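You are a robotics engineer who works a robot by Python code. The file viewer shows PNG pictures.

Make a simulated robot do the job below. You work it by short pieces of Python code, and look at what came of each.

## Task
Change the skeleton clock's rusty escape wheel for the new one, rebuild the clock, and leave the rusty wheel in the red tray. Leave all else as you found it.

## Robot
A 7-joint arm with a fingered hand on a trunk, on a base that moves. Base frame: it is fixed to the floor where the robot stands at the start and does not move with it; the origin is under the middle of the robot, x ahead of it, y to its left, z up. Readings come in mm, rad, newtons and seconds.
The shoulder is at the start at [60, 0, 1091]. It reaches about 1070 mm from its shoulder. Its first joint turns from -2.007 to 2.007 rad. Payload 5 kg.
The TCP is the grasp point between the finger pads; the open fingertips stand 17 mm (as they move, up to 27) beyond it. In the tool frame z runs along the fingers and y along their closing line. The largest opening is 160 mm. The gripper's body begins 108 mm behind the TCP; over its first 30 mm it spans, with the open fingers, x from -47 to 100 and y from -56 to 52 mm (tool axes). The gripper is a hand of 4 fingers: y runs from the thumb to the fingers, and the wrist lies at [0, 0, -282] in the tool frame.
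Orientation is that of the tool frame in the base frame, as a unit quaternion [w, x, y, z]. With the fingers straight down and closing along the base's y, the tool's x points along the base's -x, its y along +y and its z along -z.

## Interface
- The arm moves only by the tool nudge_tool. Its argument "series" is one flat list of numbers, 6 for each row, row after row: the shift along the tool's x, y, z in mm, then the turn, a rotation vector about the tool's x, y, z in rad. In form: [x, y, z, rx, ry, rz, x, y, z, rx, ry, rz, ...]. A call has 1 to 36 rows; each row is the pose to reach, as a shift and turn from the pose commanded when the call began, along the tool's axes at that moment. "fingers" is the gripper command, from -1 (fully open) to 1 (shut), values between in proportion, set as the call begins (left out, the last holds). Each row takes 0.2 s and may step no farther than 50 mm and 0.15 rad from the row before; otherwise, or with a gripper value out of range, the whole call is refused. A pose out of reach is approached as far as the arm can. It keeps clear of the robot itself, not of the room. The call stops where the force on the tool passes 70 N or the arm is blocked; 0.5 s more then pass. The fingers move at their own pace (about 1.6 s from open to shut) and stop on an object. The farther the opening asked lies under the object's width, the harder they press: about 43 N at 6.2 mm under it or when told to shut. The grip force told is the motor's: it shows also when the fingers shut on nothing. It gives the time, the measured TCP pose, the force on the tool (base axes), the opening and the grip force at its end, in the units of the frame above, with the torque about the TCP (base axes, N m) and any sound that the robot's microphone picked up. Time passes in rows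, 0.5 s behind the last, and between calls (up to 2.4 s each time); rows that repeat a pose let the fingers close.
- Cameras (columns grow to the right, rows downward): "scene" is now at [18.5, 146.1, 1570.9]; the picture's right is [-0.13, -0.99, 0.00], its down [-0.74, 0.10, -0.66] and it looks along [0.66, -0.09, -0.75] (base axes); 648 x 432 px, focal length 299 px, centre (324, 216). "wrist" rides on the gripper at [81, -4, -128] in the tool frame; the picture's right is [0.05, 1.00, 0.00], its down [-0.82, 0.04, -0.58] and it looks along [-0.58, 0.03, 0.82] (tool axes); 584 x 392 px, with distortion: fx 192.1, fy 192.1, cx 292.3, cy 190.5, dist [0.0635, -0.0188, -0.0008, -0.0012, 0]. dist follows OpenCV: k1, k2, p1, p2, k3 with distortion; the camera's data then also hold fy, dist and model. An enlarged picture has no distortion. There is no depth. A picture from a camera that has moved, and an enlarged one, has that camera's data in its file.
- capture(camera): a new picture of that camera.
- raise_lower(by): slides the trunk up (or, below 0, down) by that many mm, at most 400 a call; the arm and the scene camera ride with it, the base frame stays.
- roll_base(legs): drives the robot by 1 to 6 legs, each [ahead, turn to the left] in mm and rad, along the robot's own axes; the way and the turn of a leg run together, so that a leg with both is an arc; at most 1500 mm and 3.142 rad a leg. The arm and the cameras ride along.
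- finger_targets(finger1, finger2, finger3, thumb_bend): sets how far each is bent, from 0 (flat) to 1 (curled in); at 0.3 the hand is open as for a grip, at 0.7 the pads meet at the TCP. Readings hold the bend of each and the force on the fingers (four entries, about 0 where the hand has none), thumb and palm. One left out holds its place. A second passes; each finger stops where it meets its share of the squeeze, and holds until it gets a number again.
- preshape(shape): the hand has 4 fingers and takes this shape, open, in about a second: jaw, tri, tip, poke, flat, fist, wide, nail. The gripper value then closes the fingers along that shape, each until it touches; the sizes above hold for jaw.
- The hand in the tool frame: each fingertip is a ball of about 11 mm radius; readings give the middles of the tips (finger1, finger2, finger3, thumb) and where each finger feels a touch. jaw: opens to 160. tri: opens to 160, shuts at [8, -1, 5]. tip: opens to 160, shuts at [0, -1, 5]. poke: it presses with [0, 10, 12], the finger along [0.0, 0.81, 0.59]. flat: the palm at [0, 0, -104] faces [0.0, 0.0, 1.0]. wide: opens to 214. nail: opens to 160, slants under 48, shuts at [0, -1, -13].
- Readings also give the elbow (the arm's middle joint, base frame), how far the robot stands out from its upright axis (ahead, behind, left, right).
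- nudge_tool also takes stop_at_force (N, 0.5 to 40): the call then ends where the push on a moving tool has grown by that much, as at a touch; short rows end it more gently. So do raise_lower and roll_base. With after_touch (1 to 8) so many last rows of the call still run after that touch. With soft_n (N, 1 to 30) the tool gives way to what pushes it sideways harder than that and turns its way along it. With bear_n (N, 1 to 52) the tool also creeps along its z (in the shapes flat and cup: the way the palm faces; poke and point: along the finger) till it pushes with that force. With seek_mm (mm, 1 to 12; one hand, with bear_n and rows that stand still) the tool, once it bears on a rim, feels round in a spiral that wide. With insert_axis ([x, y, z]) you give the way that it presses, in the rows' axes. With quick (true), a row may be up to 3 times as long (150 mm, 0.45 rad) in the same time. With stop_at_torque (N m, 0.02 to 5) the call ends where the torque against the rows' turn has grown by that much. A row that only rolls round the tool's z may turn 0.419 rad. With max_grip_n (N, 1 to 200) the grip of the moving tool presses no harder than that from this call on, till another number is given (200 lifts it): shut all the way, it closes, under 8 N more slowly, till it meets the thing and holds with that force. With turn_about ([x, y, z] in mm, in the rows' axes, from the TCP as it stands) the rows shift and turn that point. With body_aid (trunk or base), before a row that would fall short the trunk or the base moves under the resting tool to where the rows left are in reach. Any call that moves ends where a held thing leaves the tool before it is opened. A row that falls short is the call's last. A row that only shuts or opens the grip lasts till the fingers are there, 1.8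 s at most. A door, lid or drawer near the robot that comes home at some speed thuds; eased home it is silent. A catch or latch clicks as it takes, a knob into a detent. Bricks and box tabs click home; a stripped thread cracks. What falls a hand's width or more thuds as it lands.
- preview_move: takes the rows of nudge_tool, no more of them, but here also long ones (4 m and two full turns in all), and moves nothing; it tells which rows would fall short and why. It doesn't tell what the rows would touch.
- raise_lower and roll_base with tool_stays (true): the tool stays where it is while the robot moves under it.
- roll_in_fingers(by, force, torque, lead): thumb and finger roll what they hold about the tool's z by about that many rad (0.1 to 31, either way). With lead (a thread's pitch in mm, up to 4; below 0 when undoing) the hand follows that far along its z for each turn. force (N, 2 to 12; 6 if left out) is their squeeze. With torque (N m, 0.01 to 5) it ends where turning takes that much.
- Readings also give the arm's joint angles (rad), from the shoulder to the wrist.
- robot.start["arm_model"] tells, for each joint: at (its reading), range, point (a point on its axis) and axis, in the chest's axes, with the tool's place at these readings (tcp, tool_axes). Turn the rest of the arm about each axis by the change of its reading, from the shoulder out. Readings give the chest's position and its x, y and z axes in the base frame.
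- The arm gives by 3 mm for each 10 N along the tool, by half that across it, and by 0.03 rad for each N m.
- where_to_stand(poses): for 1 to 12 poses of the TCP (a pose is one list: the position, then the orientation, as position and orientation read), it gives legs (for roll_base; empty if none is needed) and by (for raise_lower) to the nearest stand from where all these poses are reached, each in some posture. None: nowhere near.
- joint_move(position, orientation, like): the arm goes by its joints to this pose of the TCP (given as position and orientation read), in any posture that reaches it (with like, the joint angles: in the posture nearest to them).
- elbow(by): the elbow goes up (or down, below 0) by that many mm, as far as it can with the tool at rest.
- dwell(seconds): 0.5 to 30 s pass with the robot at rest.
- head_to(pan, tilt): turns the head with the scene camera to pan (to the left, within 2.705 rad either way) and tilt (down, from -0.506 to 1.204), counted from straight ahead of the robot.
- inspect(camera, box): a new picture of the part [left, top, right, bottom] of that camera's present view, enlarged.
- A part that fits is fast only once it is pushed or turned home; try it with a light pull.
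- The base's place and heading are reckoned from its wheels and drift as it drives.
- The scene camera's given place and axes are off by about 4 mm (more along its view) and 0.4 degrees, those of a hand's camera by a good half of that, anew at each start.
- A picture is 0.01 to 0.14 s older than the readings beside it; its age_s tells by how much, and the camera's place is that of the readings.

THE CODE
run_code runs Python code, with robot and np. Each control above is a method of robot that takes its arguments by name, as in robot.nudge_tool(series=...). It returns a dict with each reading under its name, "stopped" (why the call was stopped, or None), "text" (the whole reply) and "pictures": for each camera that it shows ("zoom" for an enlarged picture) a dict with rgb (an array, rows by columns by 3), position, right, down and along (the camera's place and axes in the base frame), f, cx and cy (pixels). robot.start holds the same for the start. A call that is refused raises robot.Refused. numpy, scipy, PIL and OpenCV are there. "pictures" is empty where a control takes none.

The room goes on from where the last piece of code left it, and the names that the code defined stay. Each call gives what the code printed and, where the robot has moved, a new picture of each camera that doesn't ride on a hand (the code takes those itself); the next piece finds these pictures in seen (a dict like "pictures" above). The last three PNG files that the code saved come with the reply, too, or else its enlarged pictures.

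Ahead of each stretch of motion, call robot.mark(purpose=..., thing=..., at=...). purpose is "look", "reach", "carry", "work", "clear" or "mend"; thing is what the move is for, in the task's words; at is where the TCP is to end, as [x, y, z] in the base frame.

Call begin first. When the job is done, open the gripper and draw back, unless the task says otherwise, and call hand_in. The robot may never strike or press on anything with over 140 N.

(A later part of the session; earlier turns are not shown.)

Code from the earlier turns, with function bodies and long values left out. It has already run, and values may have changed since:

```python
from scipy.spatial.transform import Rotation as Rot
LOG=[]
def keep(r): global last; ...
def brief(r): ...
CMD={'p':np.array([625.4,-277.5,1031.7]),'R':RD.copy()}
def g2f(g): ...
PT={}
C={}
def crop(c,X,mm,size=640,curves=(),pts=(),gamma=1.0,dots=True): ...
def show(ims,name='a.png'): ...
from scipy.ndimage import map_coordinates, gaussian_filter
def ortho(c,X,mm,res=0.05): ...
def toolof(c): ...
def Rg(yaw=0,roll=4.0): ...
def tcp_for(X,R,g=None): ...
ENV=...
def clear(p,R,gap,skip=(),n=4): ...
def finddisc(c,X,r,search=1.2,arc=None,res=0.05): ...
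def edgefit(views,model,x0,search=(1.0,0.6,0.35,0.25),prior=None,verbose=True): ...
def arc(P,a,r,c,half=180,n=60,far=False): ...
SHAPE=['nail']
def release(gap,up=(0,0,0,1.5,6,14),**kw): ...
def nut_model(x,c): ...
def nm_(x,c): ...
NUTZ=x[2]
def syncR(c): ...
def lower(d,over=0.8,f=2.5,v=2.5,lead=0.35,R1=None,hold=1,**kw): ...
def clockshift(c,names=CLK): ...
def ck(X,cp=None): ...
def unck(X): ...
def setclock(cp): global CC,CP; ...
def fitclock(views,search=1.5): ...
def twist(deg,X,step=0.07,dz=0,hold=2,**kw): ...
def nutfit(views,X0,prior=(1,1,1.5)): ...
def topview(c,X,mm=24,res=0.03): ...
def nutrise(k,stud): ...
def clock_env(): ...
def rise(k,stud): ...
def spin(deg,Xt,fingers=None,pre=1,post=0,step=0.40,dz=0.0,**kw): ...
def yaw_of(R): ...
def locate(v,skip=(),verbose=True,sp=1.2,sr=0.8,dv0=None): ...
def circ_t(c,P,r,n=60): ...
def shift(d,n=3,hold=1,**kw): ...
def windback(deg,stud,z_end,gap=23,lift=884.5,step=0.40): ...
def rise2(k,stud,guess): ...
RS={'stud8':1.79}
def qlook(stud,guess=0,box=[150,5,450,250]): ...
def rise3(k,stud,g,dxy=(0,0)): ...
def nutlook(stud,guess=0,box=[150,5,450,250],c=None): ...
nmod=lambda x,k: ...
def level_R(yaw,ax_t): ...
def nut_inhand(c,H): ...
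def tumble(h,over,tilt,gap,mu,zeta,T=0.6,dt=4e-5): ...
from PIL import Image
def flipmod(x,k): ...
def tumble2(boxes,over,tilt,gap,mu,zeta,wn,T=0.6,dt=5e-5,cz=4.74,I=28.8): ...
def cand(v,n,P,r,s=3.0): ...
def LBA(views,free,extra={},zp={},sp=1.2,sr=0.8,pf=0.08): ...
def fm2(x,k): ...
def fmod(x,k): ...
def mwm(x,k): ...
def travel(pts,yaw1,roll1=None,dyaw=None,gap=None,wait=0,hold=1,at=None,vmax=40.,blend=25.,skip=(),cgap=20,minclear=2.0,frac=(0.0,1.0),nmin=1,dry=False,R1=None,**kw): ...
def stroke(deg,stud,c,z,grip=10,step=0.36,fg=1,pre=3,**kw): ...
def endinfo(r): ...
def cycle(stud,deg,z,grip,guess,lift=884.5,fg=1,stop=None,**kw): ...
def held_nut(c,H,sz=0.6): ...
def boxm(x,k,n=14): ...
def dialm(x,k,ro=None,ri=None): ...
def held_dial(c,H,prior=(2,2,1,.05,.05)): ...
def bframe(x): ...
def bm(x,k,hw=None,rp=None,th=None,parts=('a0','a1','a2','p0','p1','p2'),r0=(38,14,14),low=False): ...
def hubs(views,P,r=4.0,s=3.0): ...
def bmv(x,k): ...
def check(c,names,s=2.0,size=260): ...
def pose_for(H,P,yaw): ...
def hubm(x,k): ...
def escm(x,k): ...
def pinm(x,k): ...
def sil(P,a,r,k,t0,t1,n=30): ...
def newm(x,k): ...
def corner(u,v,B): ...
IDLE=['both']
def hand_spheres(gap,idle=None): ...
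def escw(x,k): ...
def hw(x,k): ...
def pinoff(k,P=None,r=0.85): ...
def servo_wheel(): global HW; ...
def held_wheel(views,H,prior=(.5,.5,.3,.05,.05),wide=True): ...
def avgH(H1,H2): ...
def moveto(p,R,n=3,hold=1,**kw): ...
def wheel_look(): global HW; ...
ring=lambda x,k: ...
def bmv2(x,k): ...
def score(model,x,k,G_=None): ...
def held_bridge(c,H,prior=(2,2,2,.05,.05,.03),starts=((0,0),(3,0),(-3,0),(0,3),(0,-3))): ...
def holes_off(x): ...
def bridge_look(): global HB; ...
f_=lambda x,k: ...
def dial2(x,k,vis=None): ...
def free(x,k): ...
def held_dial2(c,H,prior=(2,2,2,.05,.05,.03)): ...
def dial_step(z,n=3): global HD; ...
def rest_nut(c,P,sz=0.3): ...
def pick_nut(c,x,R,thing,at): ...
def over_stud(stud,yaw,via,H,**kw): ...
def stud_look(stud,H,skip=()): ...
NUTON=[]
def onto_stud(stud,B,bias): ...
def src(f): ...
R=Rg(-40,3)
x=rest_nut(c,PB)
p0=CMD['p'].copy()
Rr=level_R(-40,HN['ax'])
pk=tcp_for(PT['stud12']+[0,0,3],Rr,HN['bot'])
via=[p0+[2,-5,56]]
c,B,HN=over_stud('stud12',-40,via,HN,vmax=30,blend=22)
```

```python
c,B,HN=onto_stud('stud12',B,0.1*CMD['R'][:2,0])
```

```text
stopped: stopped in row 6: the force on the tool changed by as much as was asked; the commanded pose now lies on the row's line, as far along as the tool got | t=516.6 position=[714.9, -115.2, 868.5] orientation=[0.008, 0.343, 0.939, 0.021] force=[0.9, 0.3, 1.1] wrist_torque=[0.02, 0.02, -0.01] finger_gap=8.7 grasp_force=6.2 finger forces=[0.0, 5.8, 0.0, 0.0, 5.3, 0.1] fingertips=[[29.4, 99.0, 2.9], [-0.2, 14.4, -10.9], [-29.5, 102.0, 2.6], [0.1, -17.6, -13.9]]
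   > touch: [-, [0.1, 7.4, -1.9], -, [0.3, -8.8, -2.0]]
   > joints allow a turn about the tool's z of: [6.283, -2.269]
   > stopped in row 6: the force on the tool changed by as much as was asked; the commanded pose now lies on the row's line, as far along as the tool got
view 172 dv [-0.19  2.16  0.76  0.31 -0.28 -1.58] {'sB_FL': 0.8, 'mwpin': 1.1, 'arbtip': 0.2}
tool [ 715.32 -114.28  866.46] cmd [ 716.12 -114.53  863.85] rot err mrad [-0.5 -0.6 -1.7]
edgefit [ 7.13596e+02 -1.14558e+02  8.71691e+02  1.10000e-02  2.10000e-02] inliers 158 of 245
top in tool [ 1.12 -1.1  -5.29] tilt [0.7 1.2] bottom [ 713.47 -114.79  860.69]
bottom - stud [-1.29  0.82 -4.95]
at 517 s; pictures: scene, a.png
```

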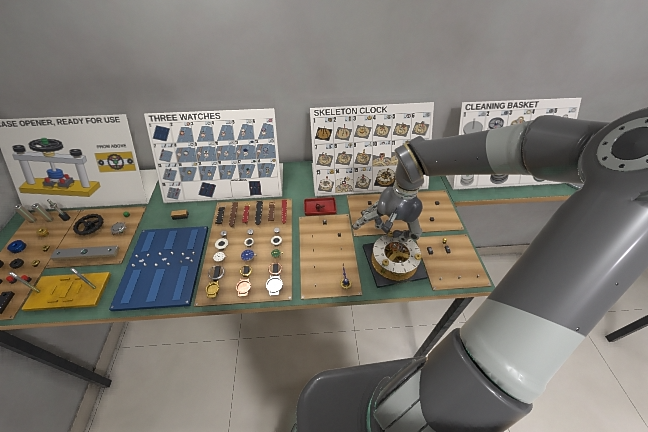

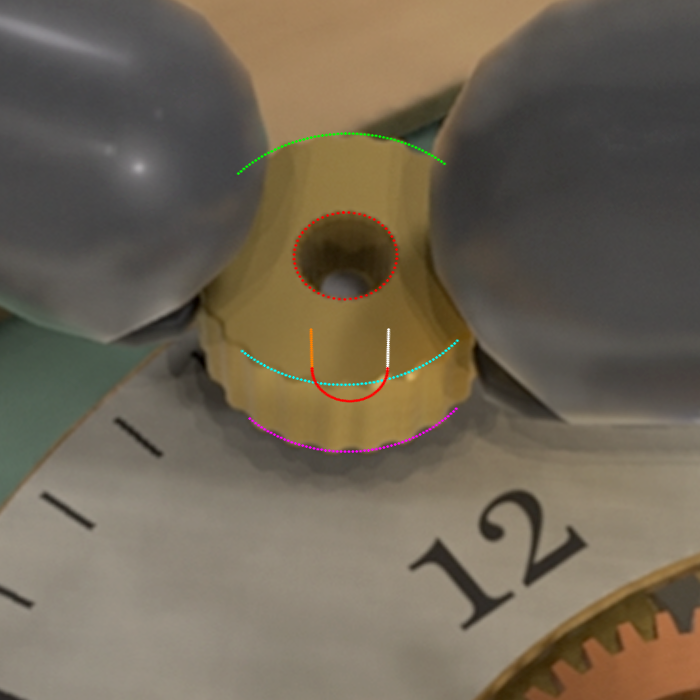

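```python
NUTON.append('stud12'); ENV['nut12']=('cyl',*PT['stud12'][:2],9.3,802,870)
Xt=np.array([0,-1.3,0]); R=Rg(6,0); top=tcp_for(np.r_[PT['stud12'][:2],896.],R,Xt)
robot.mark(purpose='reach',thing='nut',at=[float(top[0]),float(top[1]),876.5])
IDLE[0]='both'
p0=CMD['p'].copy()
travel([p0+[0,0,14],top],6,0,gap=19,cgap=19,wait=3,hold=0,vmax=12,blend=8,frac=(0.3,1.0),nmin=4,skip=('nut12','stud12','pillar12'))
keep(robot.preshape(shape='jaw')); SHAPE[0]='jaw'; brief(last)
zs=[0,0,-1,-2.5,-4.5,-7,-10,-14,-17.5,-19.3,-19.3]
r=keep(robot.nudge_tool(series=[float(v) for v in np.ravel([np.r_[CMD['R'].T@np.array([0,0,z]),0,0,0] for z in zs])],fingers=g2f(26))); CMD['p']=CMD['p']+[0,0,zs[-1]]; brief(r)
RS.update(stud4=3.1,stud8=3.1,stud12=3.1); ims=[]
c,X_,rs,im=nutlook('stud12',0); show([im,crop(c,np.r_[PT['stud12'][:2],868],70,360,gamma=0.8)])
```

```text
13 rows; turn 46 clearance [(('thumb', 'dial'), 9.9), (('thumb', 'mwdisc'), 13.0), (('finger', 'dial'), 13.1), (('thumb', 'mw'), 13.7)]
stopped: None | t=520.3 position=[714.9, -115.9, 898.7] orientation=[-0.001, -0.054, 0.999, 0.003] force=[1.0, -0.3, -0.1] wrist_torque=[0.02, 0.04, 0.0] finger_gap=18.6 grasp_force=0.0 finger forces=[0.0, 0.0, 0.0, 0.0, 0.0, 0.0] fingertips=[[29.3, 123.6, -15.1], [0.7, 19.7, -10.7], [-30.3, 124.4, -15.7], [-0.2, -21.9, -13.9]]
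   > joints allow a turn about the tool's z of: [6.283, -1.396]
stopped: None | t=521.2 position=[714.9, -116.3, 898.8] orientation=[0.0, -0.053, 0.999, 0.003] force=[-0.4, -0.4, -0.7] wrist_torque=[0.02, -0.03, 0.05] finger_gap=159.6 grasp_force=0.1 finger forces=[0.1, 0.0, 0.0, 0.1, 0.1, 0.0] fingertips=[[30.0, 91.3, 5.9], [0.3, 86.9, 7.9], [-29.2, 91.7, 6.3], [-0.5, -88.6, 5.4]]
stopped: None | t=525.8 position=[715.5, -116.0, 878.3] orientation=[0.0, -0.053, 0.999, 0.003] force=[-1.0, 0.5, -0.4] wrist_torque=[-0.01, 0.03, 0.0] finger_gap=26.8 grasp_force=0.1 finger forces=[0.0, 0.0, 0.0, 0.0, 0.0, 0.1] fingertips=[[30.1, 23.2, 5.7], [0.3, 22.7, 6.0], [-29.8, 23.1, 5.4], [-0.4, -25.7, 3.2]]
   > joints allow a turn about the tool's z of: [6.283, -1.396]
view 173 dv [-0.21  0.24 -1.65  0.04 -0.92  1.66] {'sA_BL': 0.8, 'arb3': 1.1, 'barrel': 0.2, 'arbtip': 1.8}
tool [ 715.02 -114.43  876.1 ] cmd [ 714.62 -114.32  876.7 ] rot err mrad [5.  0.2 3.6]
  yaw 6.2 stud in tool [ 1.   -1.13 10.45] off [-0.61 -0.01] RISE 3.26 force [-1.0, 0.5, -0.4] ff [0.0, 0.0, 0.0, 0.0, 0.0, 0.1] j7 -1.546 None []
at 526 s; pictures: scene, a.png
```

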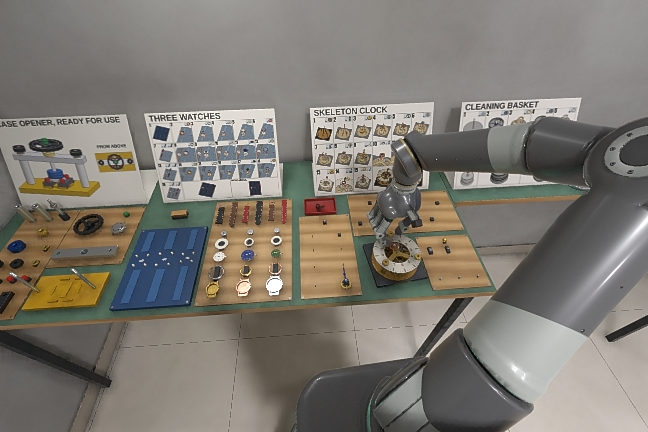

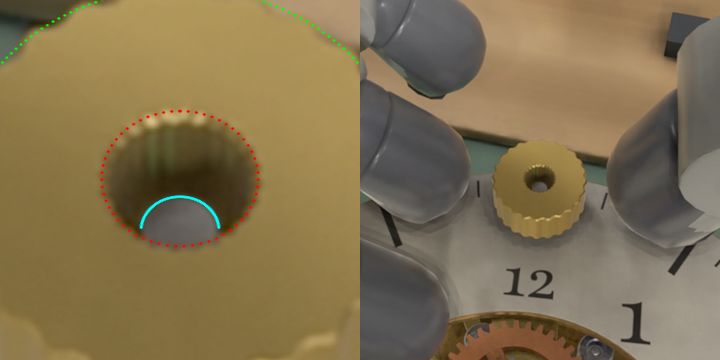

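```python
robot.mark(purpose='work',thing='nut',at=[float(PT['stud12'][0]),float(PT['stud12'][1]),876.])
RS['stud12']=rs; ims=[im]
endinfo(stroke(-183,'stud12',c,876.2,grip=7,fg=g2f(10.5),pre=3))
c=cycle('stud12',-183,876.2,7,-0.3,lift=882,fg=g2f(10.5),pre=2)
r=windback(183,'stud12',876.1,lift=882); c,X_,rs,im=nutlook('stud12',-0.3); RS['stud12']=rs; ims.append(im)
show(ims)
```

```text
end [714.3, -117.6, 879.9] [1.3, 2.5, 0.4] [0.03, -0.01, 0.02] 11.9 None ['touch: [-, [-1.9, 7.6, 7.8], -, [1.5, -10.2, 8.3]]']
view 174 dv [-0.42  0.98 -0.82  0.42 -0.41  2.26] {'sA_BL': 0.5, 'arb3': 1.0, 'barrel': 0.2, 'arbtip': 0.9}
tool [ 714.08 -114.24  876.99] cmd [ 714.62 -114.32  876.2 ] rot err mrad [ 2.  -1.1  2.9]
  yaw 6.2 stud in tool [ 0.24 -1.37 11.34] off [-0.76  0.  ] RISE 2.79 force [-0.6, -0.8, 0.4] ff [0.0, 0.1, 0.1, 0.0, 0.0, 0.1] j7 -1.539 None []
  end [714.2, -116.6, 878.7] [-0.9, 3.1, 0.4] [0.06, -0.02, 0.0] 15.0 None ['touch: [-, [-0.9, 7.9, 7.7], -, [1.3, -8.7, 7.0]]']
view 175 dv [ 1.01  0.54 -0.17  0.18  0.07  0.4 ] {'sA_BL': 0.3, 'arb3': 1.2, 'barrel': 0.3, 'arbtip': 4.6}
tool [ 713.23 -114.29  875.31] cmd [ 714.62 -114.32  876.1 ] rot err mrad [0.2 3.8 5.8]
  yaw 6.3 stud in tool [-0.9  -1.34  9.66] off [-0.52  0.09] RISE 2.5 force [0.6, 0.0, -0.5] ff [0.1, 0.0, 0.0, 0.0, 0.0, 0.0] j7 -1.538 None []
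at 539 s; pictures: scene, a.png
```

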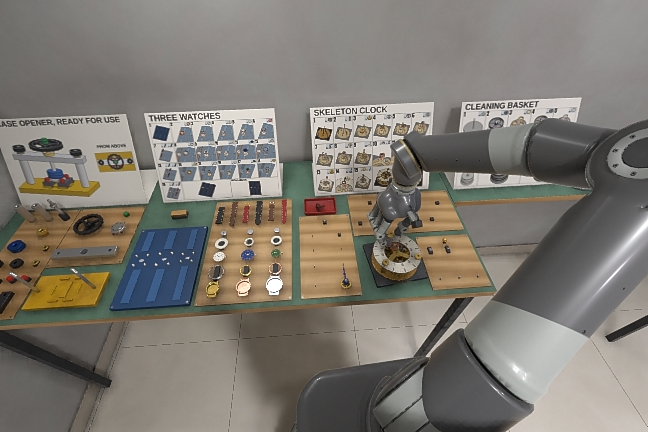

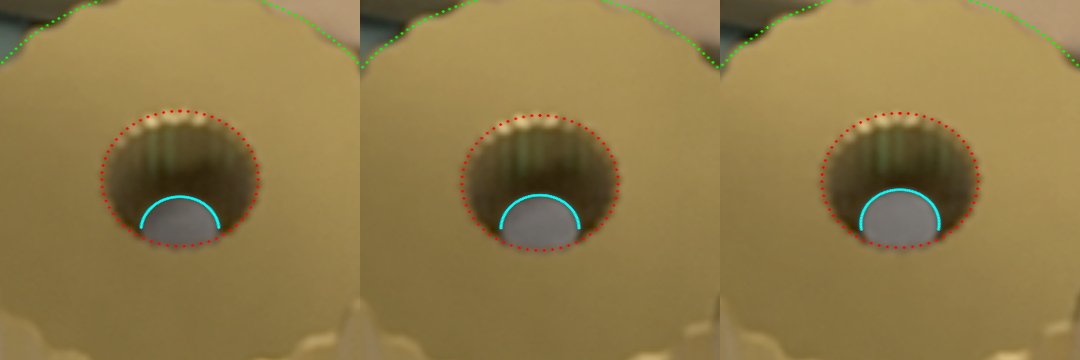

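```python
def biased(c,b):
    c=dict(c); c['tp']=c['tp']-np.r_[b,0]; return c
def go(stud,deg,z,n,guess,lift,fg,bias=(0,0),grip=7,pre=2,low=0.45,**kw):
    """n times: stroke, wind back, look"""
    global c
    for i in range(n):
        r=stroke(deg,stud,biased(c,bias),z,grip=grip,fg=fg,pre=pre,**kw); endinfo(r)
        if r['stopped'] is not None: print('STOPPED'); return
        r=windback(-deg,stud,z,lift=lift); assert r['stopped'] is None
        c,X_,rs,im=nutlook(stud,max(guess,-RS[stud])); RS[stud]=rs; ims.append(im)
        assert np.hypot(X_[0],X_[1]+1.3)<2.8 and abs(c['tp'][2]-z)<1.8
        if rs<low: return
ims=[]
go('stud12',-183,875.8,4,-0.35,882,g2f(10.5),bias=(0,0.4))
show(ims)
```

```text
end [714.5, -117.5, 878.2] [-0.2, 2.2, -0.4] [0.03, 0.03, 0.01] 12.8 None ['touch: [-, [-1.1, 8.0, 8.0], -, [0.4, -10.0, 8.0]]']
view 176 dv [ 1.08  0.55 -0.18  0.22  0.21  0.35] {'sA_BL': 0.3, 'arb3': 1.3, 'barrel': 0.4, 'arbtip': 4.7}
tool [ 713.86 -114.04  875.14] cmd [ 714.62 -114.32  875.8 ] rot err mrad [2.3 3.8 1.5]
  yaw 6.1 stud in tool [-0.28 -1.54  9.49] off [-0.49  0.09] RISE 1.99 force [-0.5, -0.4, 0.3] ff [0.0, 0.1, 0.0, 0.0, 0.0, 0.2] j7 -1.532 None []
  end [714.7, -115.9, 878.5] [0.1, 0.3, 1.4] [0.01, 0.02, 0.01] 12.4 None ['touch: [-, [-0.3, 7.7, 9.2], -, [1.4, -8.8, 7.9]]']
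view 177 dv [ 0.06 -1.04 -0.98  0.26 -0.65  1.6 ] {'sA_BL': 0.6, 'arb3': 1.0, 'barrel': 0.1, 'arbtip': 1.2}
tool [ 714.81 -113.31  876.44] cmd [ 714.62 -114.32  875.8 ] rot err mrad [ 1.3 -1.4  2.2]
  yaw 6.1 stud in tool [ 1.07 -2.21 10.79] off [-0.76  0.  ] RISE 1.69 force [0.1, -0.3, 0.1] ff [0.0, 0.0, 0.1, 0.0, 0.1, 0.0] j7 -1.532 None []
  end [714.5, -117.9, 878.3] [0.5, 1.4, 2.5] [0.05, 0.04, 0.03] 12.0 None ['touch: [-, [-1.1, 7.9, 8.7], -, [1.4, -9.7, 9.2]]']
view 178 dv [ 0.13 -0.78 -0.94  0.42 -0.17  1.59] {'sA_BL': 0.3, 'hourpeg': 1.0, 'stud12': 3.1, 'arb3': 1.1, 'barrel': 0.5}
tool [ 713.59 -114.47  876.6 ] cmd [ 714.62 -114.32  875.8 ] rot err mrad [ 1.7 -0.3  6.4]
  yaw 6.4 stud in tool [-0.55 -1.18 10.95] off [-0.49  0.04] RISE 1.24 force [-0.4, 0.0, -0.1] ff [0.1, 0.0, 0.0, 0.0, 0.0, 0.1] j7 -1.536 None []
  end [715.7, -116.3, 878.3] [0.1, 3.7, 0.7] [0.02, 0.03, 0.02] 14.4 None ['touch: [-, [-1.3, 8.0, 9.3], -, [1.5, -9.2, 8.6]]']
view 179 dv [-1.02 -0.06 -1.01  0.07 -0.79  0.95] {'sA_BL': 0.8, 'arb3': 1.2, 'barrel': 0.0, 'arbtip': 1.8}
tool [ 714.42 -113.53  875.21] cmd [ 714.62 -114.32  875.8 ] rot err mrad [5.  3.  4.9]
  yaw 6.3 stud in tool [ 0.51 -2.09  9.55] off [-0.64 -0.01] RISE 0.9 force [0.0, 1.0, 0.9] ff [0.2, 0.0, 0.1, 0.1, 0.0, 0.0] j7 -1.534 None []
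at 566 s; pictures: scene, a.png
```

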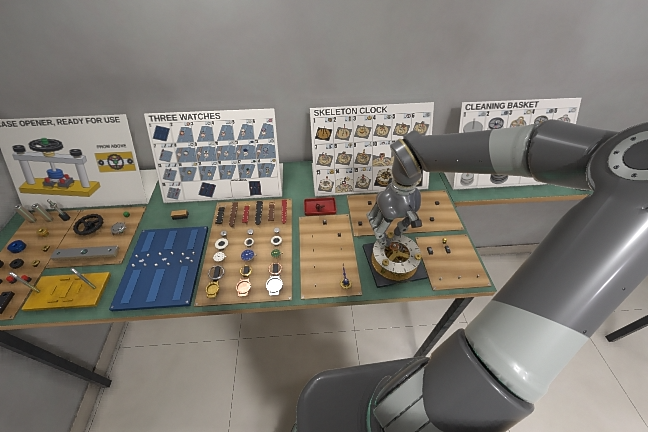

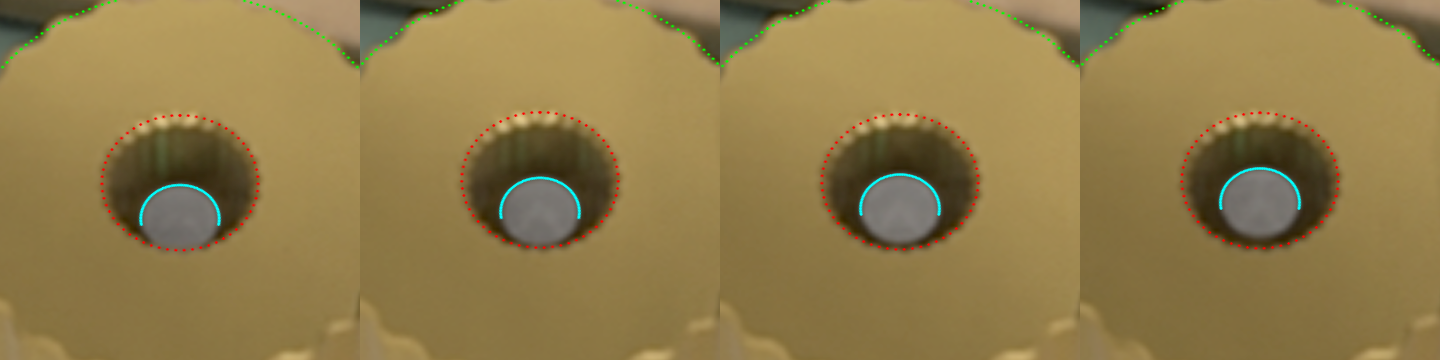

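```python
ims=[]
go('stud12',-183,875.3,2,-0.35,882,g2f(10.5),bias=(0,0.4),low=0.1)
show(ims)
```

```text
end [715.0, -118.1, 879.0] [-0.2, 2.6, 1.9] [0.05, -0.03, -0.02] 11.2 None ['touch: [-, [-0.2, 7.5, 9.0], -, [1.1, -10.3, 8.8]]']
view 180 dv [-0.43  0.63 -0.79  0.01 -0.21  2.67] {'sA_BL': 0.4, 'arb3': 0.8, 'barrel': 0.6}
tool [ 714.01 -114.61  876.23] cmd [ 714.62 -114.32  875.3 ] rot err mrad [4.2 4.1 1.7]
  yaw 6.1 stud in tool [-0.11 -0.99 10.58] off [-0.58  0.07] RISE 0.5 force [0.0, -0.6, 0.5] ff [0.1, 0.0, 0.1, 0.0, 0.1, 0.0] j7 -1.532 None []
  end [714.9, -117.2, 878.7] [0.7, 0.5, 1.2] [0.04, 0.0, -0.02] 13.5 None ['touch: [-, [-1.6, 9.2, 9.8], -, [1.7, -9.4, 10.3]]']
view 181 dv [ 0.24  0.18 -0.74  0.82 -0.69  2.23] {'sA_BL': 0.7, 'stud12': 3.8, 'arb3': 1.4, 'barrel': 0.1, 'arbtip': 1.4}
tool [ 714.9  -113.8   874.81] cmd [ 714.62 -114.32  875.3 ] rot err mrad [ 3.4  1.1 -0. ]
  yaw 6.0 stud in tool [ 0.93 -1.8   9.16] off [-0.61 -0.04] RISE 0.05 force [-0.2, 0.0, 1.9] ff [0.0, 0.0, 0.0, 0.0, 1.5, 0.0] j7 -1.524 None []
at 580 s; pictures: scene, a.png
```

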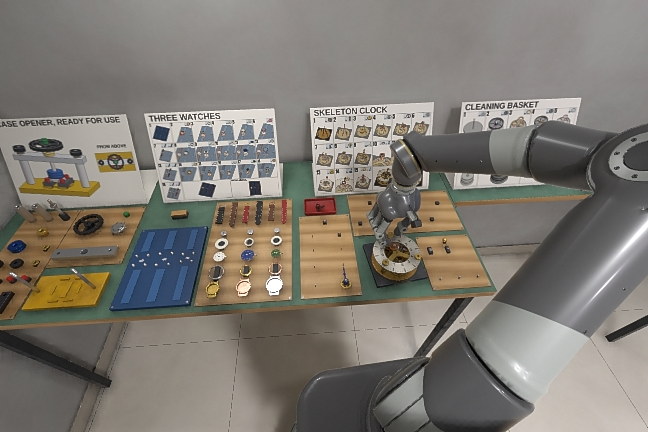

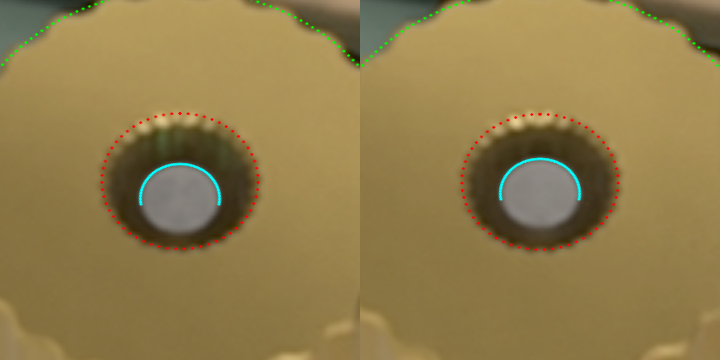

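```python
print([l for l in last['text'].split('\n') if 'touch' in l or 'fingertips' in l])
Rb4=CMD['R'].copy()
r=stroke(-170,'stud12',biased(c,(0,0.4)),875.9,grip=10,step=0.2,fg=g2f(10.5),pre=3,stop_at_torque=0.09); brief(r)
q=r['orientation']; Rn=Rot.from_quat([q[1],q[2],q[3],q[0]]).as_matrix(); print('yaw',yaw_of(Rn))
Image.fromarray(r['pictures']['wrist']['rgb']).save('a.png') if 'wrist' in r['pictures'] else None
```

```text
['fingertips: [[30.1, 21.7, 5.4], [-0.7, 21.9, 5.9], [-30.0, 22.6, 5.8], [-0.4, -24.1, 3.9]]', 'touch: [-, -, -, [1.1, -27.3, 19.6]]']
stopped: None | t=584.4 position=[712.9, -116.2, 878.7] orientation=[-0.003, 0.99, 0.14, -0.003] force=[-0.4, 0.1, 3.7] wrist_torque=[0.05, -0.01, -0.03] finger_gap=13.1 grasp_force=5.1 finger forces=[0.0, 2.4, 0.0, 0.0, 3.3, 0.0] fingertips=[[29.7, 14.5, 5.5], [-0.3, 16.3, 5.4], [-29.8, 16.3, 4.5], [0.1, -17.2, 3.2]]
   > touch: [-, [0.5, 8.9, 9.7], -, [-1.0, -8.5, 9.8]]
   > joints allow a turn about the tool's z of: [4.189, -4.363]
yaw -163.9028677829511
at 584 s; pictures: scene
```

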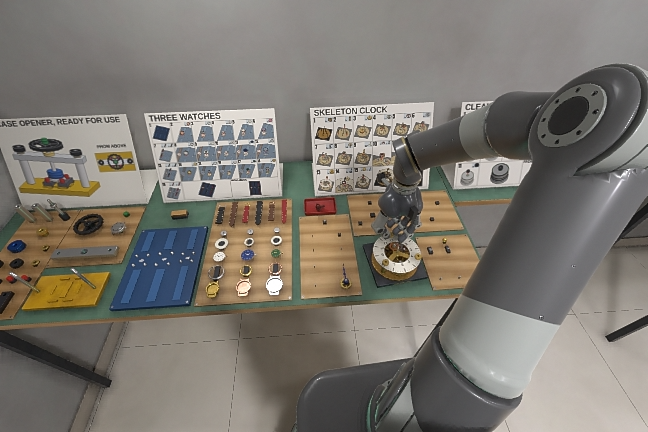

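```python
c,X_,rs,im=nutlook('stud12',0)
def nuttop(k,stud,rs,res=0.05,mm=22):
    x,_=rise3(k,stud,rs); X=np.r_[x[:2],NUTZ+x[2]]; o,g=ortho(k,X,mm,res); f=o.astype(np.float32).mean(2); hp=gaussian_filter(f,2)-gaussian_filter(f,14)
    return x,o,np.clip(128+hp*25,0,255).astype(np.uint8)
row1=[];row2=[]
for v,g_ in ((179,0.9),(180,0.5),(181,0.05),(182,0.)):
    x,o,h=nuttop(C[v],'stud12',g_); print(v,x.round(2)); row1.append(o); row2.append(np.dstack([h]*3))
Image.fromarray(np.vstack([np.hstack(row1),np.hstack(row2)])).save('a.png')
```

```text
view 182 dv [0.17 2.39 0.64 0.24 0.1  3.45] {'sB_FL': 0.6, 'pinN1': 0.3, 'stud12': 1.2, 'arbtip': 0.7}
tool [ 713.45 -115.69  877.21] cmd [ 715.12 -116.86  875.9 ] rot err mrad [7.6 6.3 3.1]
  yaw -163.8 stud in tool [ 1.3   0.23 11.55] off [-0.07  0.15] RISE -0.14 force [-0.4, 0.1, 3.7] ff [0.0, 2.4, 0.0, 0.0, 3.3, 0.0] j7 1.206 None []
179 [ 714.12 -115.62    0.91]
180 [ 7.1418e+02 -1.1554e+02  5.0000e-01]
181 [ 7.1415e+02 -1.1565e+02  7.0000e-02]
182 [ 7.1469e+02 -1.1546e+02 -1.4000e-01]
at 584 s; pictures: a.png
```

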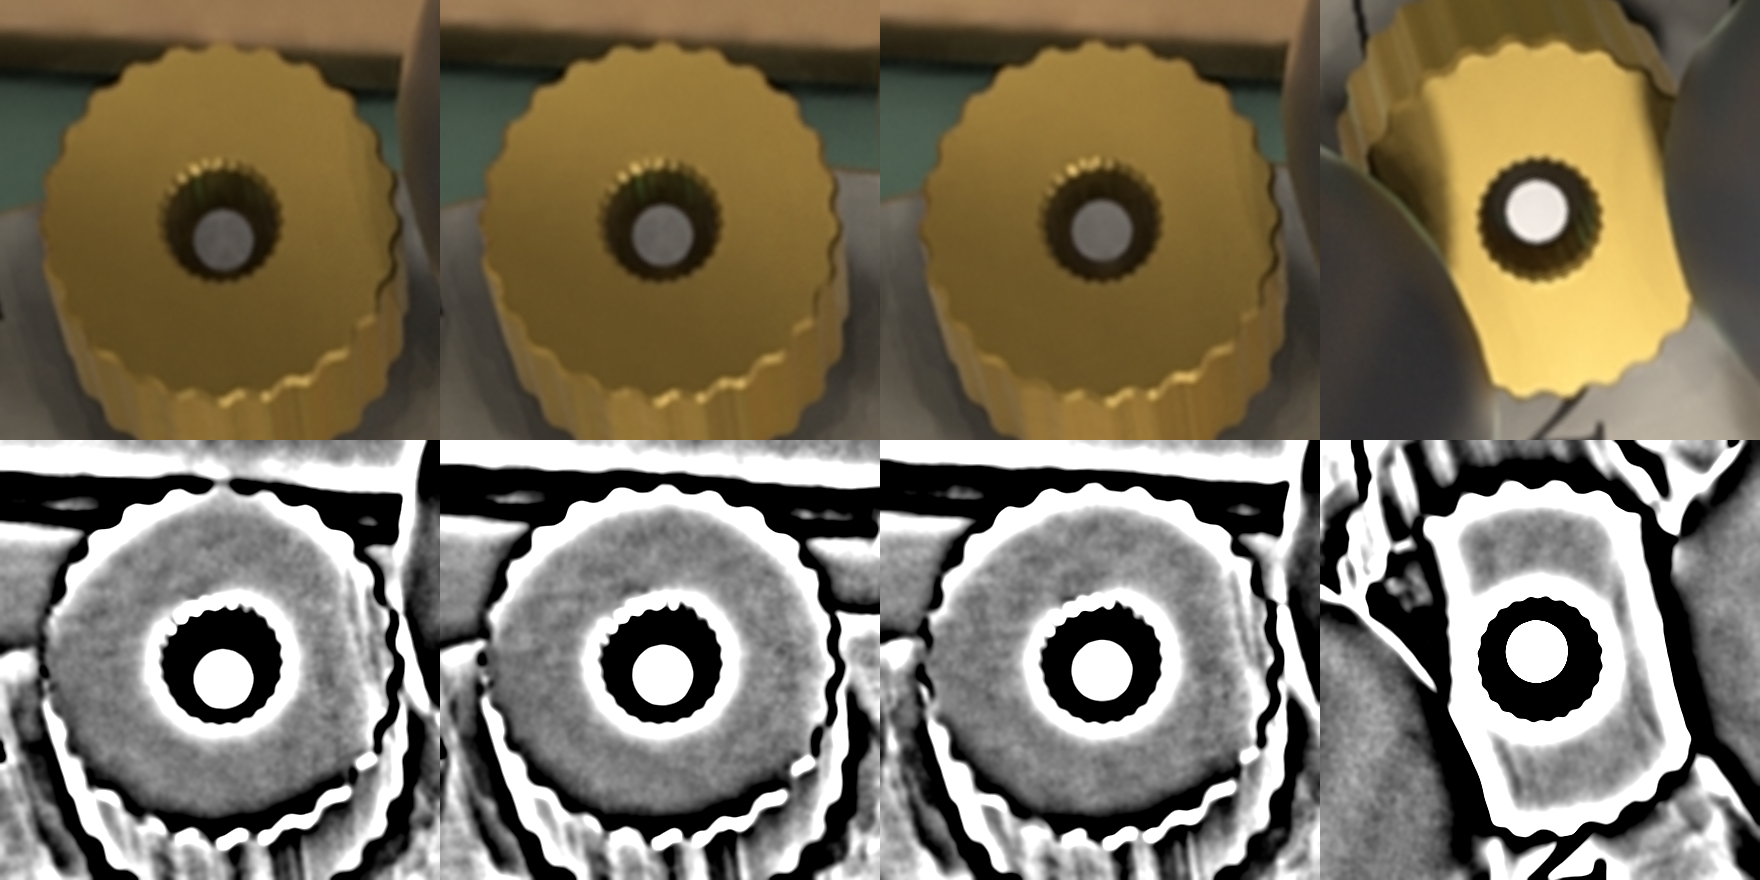

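```python
for v in sorted([k for k in C if isinstance(k,(int,np.integer))]):
    k=C[v]
    try: p,Rt=toolof(k)
    except Exception as e: continue
    for s in ('stud12','stud4','stud8'):
        if np.hypot(*(p-PT[s])[:2])<16 and p[2]<884 and v<160: print(v,s,p.round(1),round(yaw_of(Rt)),end=' | ')
print()
for i,l in enumerate(LOG):
    if 'wrist_torque' in l and abs(l['wrist_torque'][2])>0.06: print(i,l['t'],l['position'],l['wrist_torque'],l['force'],l.get('grasp_force'),l.get('finger forces'),l['stopped'])
```

```text
19 stud8 [616.  -72.5 877.5] -65 | 21 stud8 [616.2 -71.1 855.5] -65 | 22 stud8 [615.5 -71.6 855.3] -65 | 23 stud8 [615.1 -72.7 869.7] -65 | 25 stud8 [615.9 -71.3 876.6] -65 | 26 stud8 [616.7 -72.3 855.3] -65 | 27 stud8 [615.4 -70.  856.7] -27 | 28 stud8 [614.4 -72.  866.7] 133 | 29 stud8 [622.5 -73.8 880.5] -66 | 30 stud8 [621.3 -73.4 856. ] -66 | 31 stud8 [620.2 -72.7 856.1] 14 | 33 stud8 [619.8 -75.2 875.9] 100 | 34 stud8 [618.7 -73.9 875.9] 100 | 35 stud8 [619.7 -73.  877.3] 40 | 36 stud8 [619.5 -72.4 879.3] 40 | 37 stud8 [619.3 -74.6 875.6] 100 | 38 stud8 [619.7 -73.8 878.2] 40 | 39 stud8 [618.2 -75.1 875.4] 100 | 40 stud8 [620.8 -73.8 877.7] 40 | 41 stud8 [617.9 -73.7 874.4] 100 | 42 stud8 [620.6 -72.7 879.4] 40 | 43 stud8 [618.8 -71.5 875.1] 40 | 44 stud8 [618.6 -74.9 875.8] 100 | 45 stud8 [620.7 -74.5 875.4] 41 | 46 stud8 [618.  -74.2 876.4] 100 | 47 stud8 [619.7 -73.6 876.6] 40 | 64 stud4 [ 625.8 -169.4  876. ] 100 | 65 stud4 [ 625.9 -167.6  880.3] 40 | 66 stud4 [ 625.1 -168.5  883.3] 40 | 67 stud4 [ 626.  -169.   875.7] 100 | 68 stud4 [ 625.3 -169.   876.3] 100 | 69 stud4 [ 626.  -170.5  875. ] 100 | 70 stud4 [ 625.8 -168.3  876.3] 100 | 71 stud4 [ 625.  -170.9  876.3] 100 | 72 stud4 [ 625.1 -168.5  876. ] 100 | 75 stud12 [ 713.7 -117.   875.5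] -177 | 76 stud12 [ 714.7 -112.9  879.1] 6 | 77 stud12 [ 715.5 -115.6  876.1] -177 | 78 stud12 [ 713.6 -117.8  875.7] -177 | 79 stud12 [ 716.1 -116.8  875.3] -177 | 80 stud12 [ 714.8 -116.   875.2] -177 | 81 stud12 [ 714.6 -117.   875.4] -177 | 82 stud12 [ 714.8 -115.9  875.7] -177 | 83 stud12 [ 715.5 -116.2  875.7] -177 | 84 stud12 [ 714.4 -116.5  877.2] -177 | 85 stud12 [ 715.  -117.5  875.4] -177 | 91 stud4 [ 628.9 -168.9  875.4] -105 |
at 584 s; pictures: none, as the robot has not moved
```

```python
def rise4(k,stud,g,c0=None):
    """bore rim and the whole stud tip, both centred on one vertical axis"""
    P=PT[stud] if c0 is None else np.r_[c0,PT[stud][2]]
    X,_=finddisc(k,np.r_[P[:2],NUTZ+g],3.04,3.0,res=0.06)
    def mod(x,k_):
        Y=np.r_[x[:2],PT[stud][2]]
        return [arc(np.r_[x[:2],NUTZ+x[2]],[0,0,1],x[4],k_,180,n=120),arc(Y,[0,0,1],x[3],k_,180 if g<1.3 else 100,far=True,n=120)]
    x=edgefit([k],mod,np.r_[X[:2],g,1.55,3.04],search=(0.5,0.35,0.25,0.2),prior=[1,1,2,.05,.05],verbose=False)
    return x,crop(k,np.r_[x[:2],866.5],9,300,mod(x,k),gamma=0.7)
ims=[]
for v,s,g_,c0 in ((75,'stud12',0,None),(76,'stud12',0.2,None),(77,'stud12',0.3,None),(64,'stud4',0,None),(19,'stud8',0,(616,-73)),(25,'stud8',0,(616,-73)),(33,'stud8',0,None),(179,'stud12',0.9,None),(180,'stud12',0.5,None),(181,'stud12',0.05,None),(182,'stud12',-0.1,None),(178,'stud12',1.24,None)):
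    try:
        x,im=rise4(C[v],s,g_,c0); print(v,s,x.round(2)); ims.append(im['im'])
    except Exception as e: print(v,e); ims.append(np.zeros((300,300,3),np.uint8))
Image.fromarray(np.vstack([np.hstack(ims[:6]),np.hstack(ims[6:])])).save('a.png')
```

```text
75 stud12 [ 714.7  -115.55   -0.      1.58    3.04]
76 stud12 [ 713.56 -116.98    2.22    1.53    3.06]
77 stud12 [ 7.1519e+02 -1.1532e+02  3.1000e-01  1.5700e+00  3.0300e+00]
64 stud4 [ 6.2681e+02 -1.6923e+02 -4.2000e-01  1.5200e+00  2.8600e+00]
19 stud8 [ 6.1482e+02 -7.1700e+01 -4.5000e-01  1.6100e+00  2.8500e+00]
25 stud8 [ 6.1451e+02 -7.1760e+01 -4.3000e-01  1.6100e+00  2.8300e+00]
33 stud8 [ 6.2023e+02 -7.4340e+01  1.8000e-01  1.5400e+00  2.8400e+00]
179 stud12 [ 7.1412e+02 -1.1563e+02  4.1000e-01  1.5400e+00  2.8200e+00]
180 stud12 [ 7.1418e+02 -1.1554e+02  1.0000e-02  1.5500e+00  2.8200e+00]
181 stud12 [ 7.1416e+02 -1.1567e+02 -4.1000e-01  1.5400e+00  2.8300e+00]
182 stud12 [ 7.1473e+02 -1.1545e+02 -7.0000e-02  1.5700e+00  3.0400e+00]
178 stud12 [ 714.28 -115.58    0.74    1.54    2.84]
at 584 s; pictures: a.png
```

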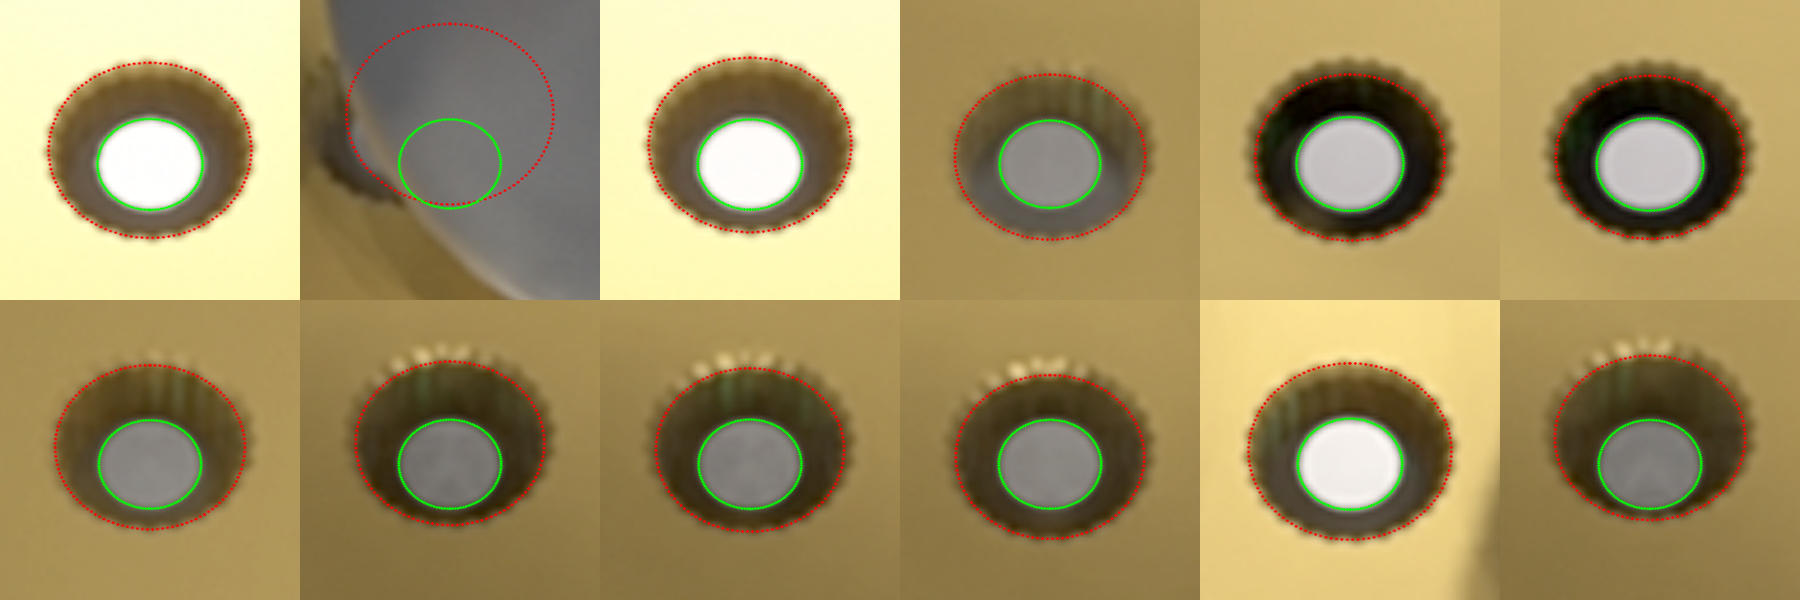

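```python
RS['stud12']=0.; ENV['nut12']=('cyl',*PT['stud12'][:2],9.3,802,866.6); ENV['nut4']=('cyl',*PT['stud4'][:2],9.3,802,870); ENV['nut8']=('cyl',*PT['stud8'][:2],9.3,802,870)
syncR(c); p0=CMD['p'].copy(); print(p0)
R=Rg(40,0); pk=tcp_for(np.r_[PT['stud4'][:2],876.5],R,Xt); print(clear(pk,R,24,('nut4','stud4','pillar4')))
pts=[p0+[0,0,14],np.array([690,-150,905.]),np.array([645,-172,905.]),pk+[0,0,16],pk]
travel(pts,40,0,gap=24,cgap=24,wait=1,hold=1,vmax=20,blend=10,frac=(0.08,0.9),skip=('nut12','stud12','pillar12','nut4','stud4','pillar4'),dry=True)
for y in range(40,-261,-20): print(y,clear(tcp_for(np.r_[PT['stud4'][:2],876],Rg(y,0),Xt),Rg(y,0),0,('nut4','stud4','pillar4','dial','mwdisc'),n=1),clear(tcp_for(np.r_[PT['stud8'][:2],876],Rg(y,0),Xt),Rg(y,0),0,('nut8','stud8','pillar8','dial','mwdisc'),n=1))
```

```text
[ 713.51988359 -115.83622752  876.09645466]
[(('thumb', 'dial'), np.float64(1.7)), (('finger', 'dial'), np.float64(3.7)), (('finger', 'barrel'), np.float64(11.8)), (('finger', 'stack'), np.float64(12.8))]
37 rows; turn 204 clearance [(('thumb', 'dial'), 1.2), (('finger', 'dial'), 3.2), (('finger', 'stack'), 6.0), (('finger', 'mwdisc'), 10.2)]
40 [(('finger', 'stack'), np.float64(12.0))] [(('thumb', 'stack'), np.float64(16.4))]
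20 [(('finger', 'stack'), np.float64(2.9))] [(('thumb', 'stack'), np.float64(20.5))]
0 [(('finger', 'stack'), np.float64(5.2))] [(('thumb', 'barrel'), np.float64(26.1))]
-20 [(('finger', 'stack'), np.float64(12.8))] [(('finger', 'pallet'), np.float64(27.4))]
-40 [(('finger', 'stack'), np.float64(12.3))] [(('finger', 'stack'), np.float64(22.6))]
-60 [(('finger', 'stack'), np.float64(6.1))] [(('finger', 'stack'), np.float64(14.9))]
-80 [(('finger', 'stack'), np.float64(2.3))] [(('finger', 'stack'), np.float64(7.6))]
-100 [(('finger', 'stack'), np.float64(11.1))] [(('finger', 'stack'), np.float64(1.8))]
-120 [(('finger', 'arb3'), np.float64(13.1))] [(('finger', 'stack'), np.float64(10.0))]
-140 [(('finger', 'arb3'), np.float64(13.2))] [(('finger', 'stack'), np.float64(11.4))]
-160 [(('finger', 'arb3'), np.float64(18.7))] [(('finger', 'stack'), np.float64(11.4))]
-180 [(('thumb', 'stack'), np.float64(21.7))] [(('finger', 'stack'), np.float64(2.3))]
-200 [(('thumb', 'stack'), np.float64(16.8))] [(('finger', 'stack'), np.float64(6.6))]
-220 [(('thumb', 'stack'), np.float64(17.7))] [(('finger', 'stack'), np.float64(14.4))]
-240 [(('thumb', 'stack'), np.float64(23.9))] [(('finger', 'barrel'), np.float64(12.5))]
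-260 [(('finger', 'barrel'), np.float64(18.8))] [(('finger', 'barrel'), np.float64(14.9))]
at 584 s; pictures: none, as the robot has not moved
```

```python
robot.mark(purpose='reach',thing='nut',at=[float(v) for v in pk])
pts=[p0+[0,0,16],np.array([690,-152,905.]),np.array([640,-176,905.]),pk+[0,0,16],pk]
travel(pts,40,0,gap=24,cgap=24,wait=1,hold=1,vmax=30,blend=10,frac=(0.06,0.92),skip=('nut12','stud12','pillar12','nut4','stud4','pillar4','dial'),dry=True)
```

```text
36 rows; turn 204 clearance [(('finger', 'stack'), 5.8), (('finger', 'mwdisc'), 10.2), (('thumb', 'stack'), 11.4), (('finger', 'arb4'), 11.8)]
at 584 s; pictures: none, as the robot has not moved
```

```python
travel(pts,40,0,gap=24,cgap=24,wait=1,hold=1,vmax=30,blend=10,frac=(0.06,0.92),skip=('nut12','stud12','pillar12','nut4','stud4','pillar4','dial'))
c,X_,rs,im=nutlook('stud4',0); RS['stud4']=rs; show([im,crop(c,np.r_[PT['stud4'][:2],868],70,360,gamma=0.8)])
```

```text
36 rows; turn 204 clearance [(('finger', 'stack'), 5.8), (('finger', 'mwdisc'), 10.2), (('thumb', 'stack'), 11.4), (('finger', 'arb4'), 11.8)]
stopped: None | t=592.4 position=[625.7, -169.6, 879.1] orientation=[0.0, -0.34, 0.941, -0.001] force=[-0.3, -0.1, 1.2] wrist_torque=[0.0, 0.02, 0.01] finger_gap=23.6 grasp_force=0.0 finger forces=[0.1, 0.0, 0.0, 0.0, 0.0, 0.0] fingertips=[[29.9, 21.5, 6.6], [0.6, 22.6, 6.6], [-30.0, 21.7, 5.6], [0.0, -24.8, 4.0]]
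   > joints allow a turn about the tool's z of: [5.76, -0.873]
view 183 dv [ 0.88  0.95 -0.01 -0.25 -0.25 -0.34] {'sA_BL': 0.3, 'sA_FL': 0.6, 'pinN1': 0.4, 'hourpeg': 1.8, 'arb3': 1.7, 'barrel': 2.2, 'arbtip': 0.4}
tool [ 625.99 -168.62  876.67] cmd [ 625.9  -168.32  876.5 ] rot err mrad [-2.9 -0.9 -2.6]
  yaw 39.9 stud in tool [-0.07 -0.98 11.03] off [-0.05 -0.04] RISE 3.33 force [-0.3, -0.1, 1.2] ff [0.1, 0.0, 0.0, 0.0, 0.0, 0.0] j7 -2.173 None []
at 592 s; pictures: scene, a.png
```

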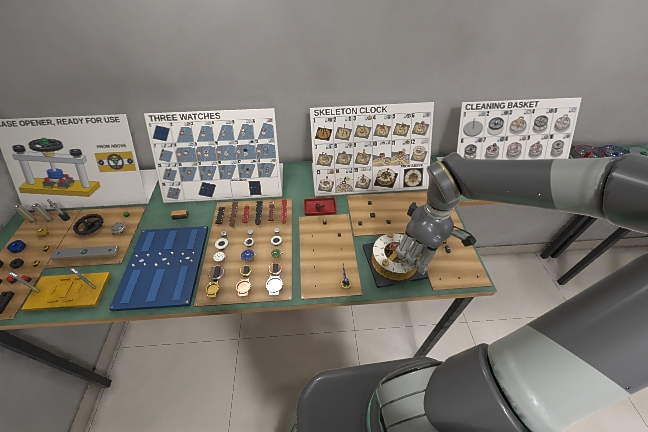

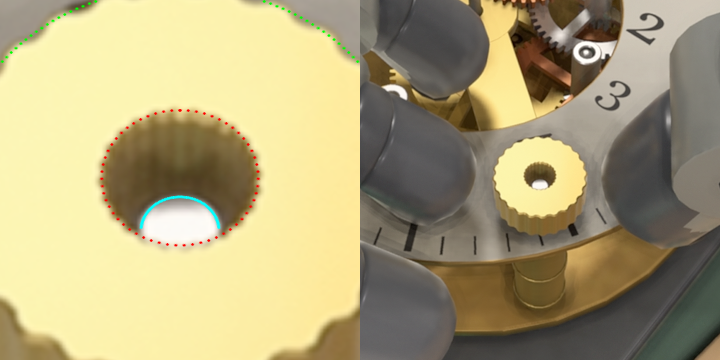

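```python
robot.mark(purpose='work',thing='nut',at=[float(PT['stud4'][0]),float(PT['stud4'][1]),876.])
ims=[im]
go('stud4',-300,876.3,2,-0.55,884.5,1)
show(ims)
```

```text
end [627.4, -170.4, 878.2] [2.6, 1.3, -0.6] [0.05, -0.01, 0.02] 7.8 None ['touch: [-, [-0.5, 7.8, 7.8], -, [0.2, -8.7, 7.0]]']
view 184 dv [ 0.83  1.61 -1.28 -0.42 -0.58  1.47] {'sA_BL': 0.5, 'sA_FL': 0.3, 'pinN1': 0.0, 'hourpeg': 2.0, 'arb3': 1.9, 'barrel': 2.0, 'arbtip': 0.3}
tool [ 626.71 -167.72  875.56] cmd [ 625.9  -168.32  876.3 ] rot err mrad [-6.2 -5.1  0.5]
  yaw 40.0 stud in tool [ 0.92 -1.15  9.92] off [0.05 0.06] RISE 2.58 force [0.1, 0.0, 0.4] ff [0.0, 0.0, 0.1, 0.1, 0.1, 0.1] j7 -2.164 None []
  end [624.6, -169.7, 879.1] [1.1, 1.4, 2.2] [-0.04, -0.04, 0.0] 7.2 None ['touch: [-, [-0.8, 6.5, 8.7], -, [1.4, -10.6, 9.2]]']
view 185 dv [ 1.02  0.46 -0.18 -0.2  -0.07  0.23] {'sA_BL': 0.2, 'sA_FL': 0.6, 'pinN1': 0.2, 'hourpeg': 1.9, 'arb3': 1.7, 'barrel': 2.0, 'arbtip': 0.5}
tool [ 625.21 -168.14  876.26] cmd [ 625.9  -168.32  876.3 ] rot err mrad [-3.9 -6.1  1. ]
  yaw 40.1 stud in tool [-0.39 -1.78 10.62] off [-0.02  0.02] RISE 2.04 force [0.4, 0.6, 0.4] ff [0.0, 0.1, 0.0, 0.0, 0.0, 0.1] j7 -2.169 None []
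at 611 s; pictures: scene, a.png
```

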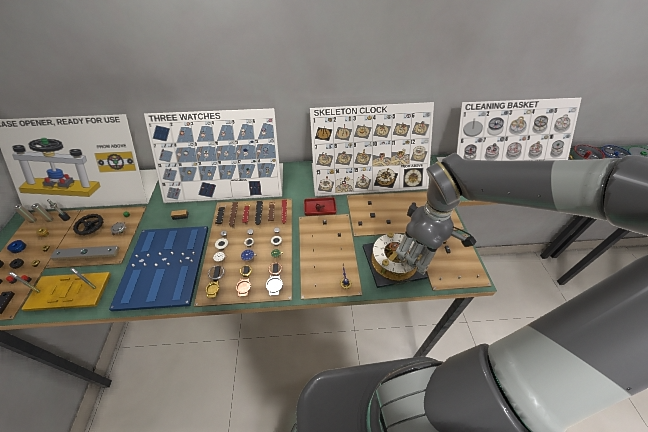

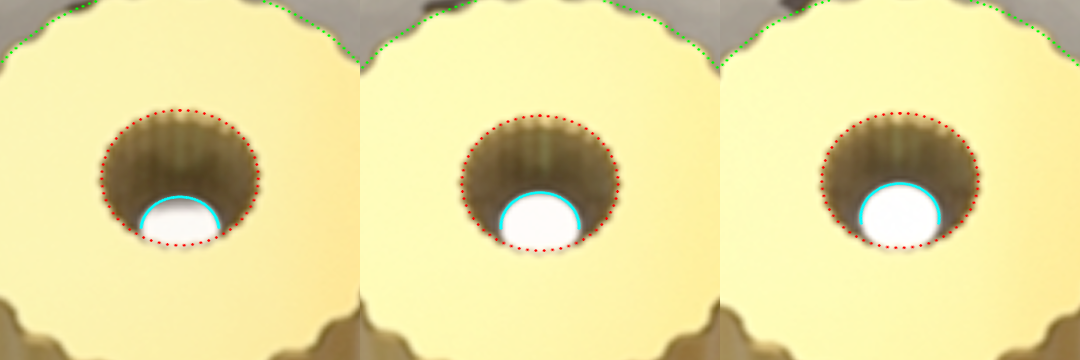

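```python
ims=[]
go('stud4',-300,875.8,3,-0.58,884.5,1,low=0.1)
show(ims)
```

```text
end [626.3, -171.8, 879.1] [1.6, 1.3, 2.0] [0.0, -0.03, 0.0] 6.2 None ['touch: [-, [-1.1, 7.9, 9.3], -, [1.0, -9.8, 8.4]]']
view 186 dv [ 1.88  1.09 -0.23 -0.28 -0.47  0.7 ] {'sA_BL': 0.4, 'sA_FL': 0.5, 'pinN1': 0.2, 'hourpeg': 2.0, 'stud4': 0.1, 'arb3': 1.7, 'barrel': 1.9, 'arbtip': 0.3}
tool [ 625.94 -168.93  875.35] cmd [ 625.9  -168.32  875.8 ] rot err mrad [-5.  -4.6 -2. ]
  yaw 39.9 stud in tool [-0.37 -0.73  9.71] off [-0.01  0.01] RISE 1.42 force [0.4, 0.3, 0.1] ff [0.1, 0.0, 0.0, 0.1, 0.0, 0.0] j7 -2.164 None []
  end [626.2, -169.7, 878.7] [2.6, -0.4, 2.7] [0.0, -0.04, 0.0] 9.5 None ['touch: [-, [-2.1, 7.9, 8.0], -, [0.8, -9.7, 9.1]]']
view 187 dv [ 1.79  0.9  -0.15 -0.17 -0.67 -0.27] {'sA_BL': 0.4, 'sA_FL': 0.6, 'pinN1': 0.4, 'hourpeg': 1.8, 'stud4': 0.3, 'arb3': 1.6, 'barrel': 1.8, 'arbtip': 0.4}
tool [ 626.18 -168.12  875.54] cmd [ 625.9  -168.32  875.8 ] rot err mrad [-5.8 -5.5  1.2]
  yaw 40.1 stud in tool [ 0.28 -1.19  9.9 ] off [0.05 0.05] RISE 0.82 force [-0.5, 0.1, -0.3] ff [0.0, 0.1, 0.0, 0.0, 0.0, 0.0] j7 -2.162 None []
  end [625.7, -170.4, 879.7] [0.6, 1.7, 2.8] [0.04, -0.04, 0.0] 8.9 None ['touch: [-, [-2.6, 7.2, 9.7], -, [2.2, -10.1, 10.8]]']
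view 188 dv [ 1.07  1.19  0.01 -0.39 -0.66  0.77] {'sA_BL': 0.4, 'sA_FL': 0.3, 'pinN1': 0.1, 'hourpeg': 2.0, 'stud4': 0.2, 'arb3': 1.9, 'barrel': 1.9, 'arbtip': 0.4}
tool [ 625.86 -167.27  876.07] cmd [ 625.9  -168.32  875.8 ] rot err mrad [-4.4 -5.4 -2.4]
  yaw 39.9 stud in tool [ 0.62 -2.08 10.43] off [0.04 0.01] RISE 0.32 force [0.0, 0.4, 0.4] ff [0.1, 0.0, 0.0, 0.0, 0.0, 0.1] j7 -2.161 None []
at 640 s; pictures: scene, a.png
```

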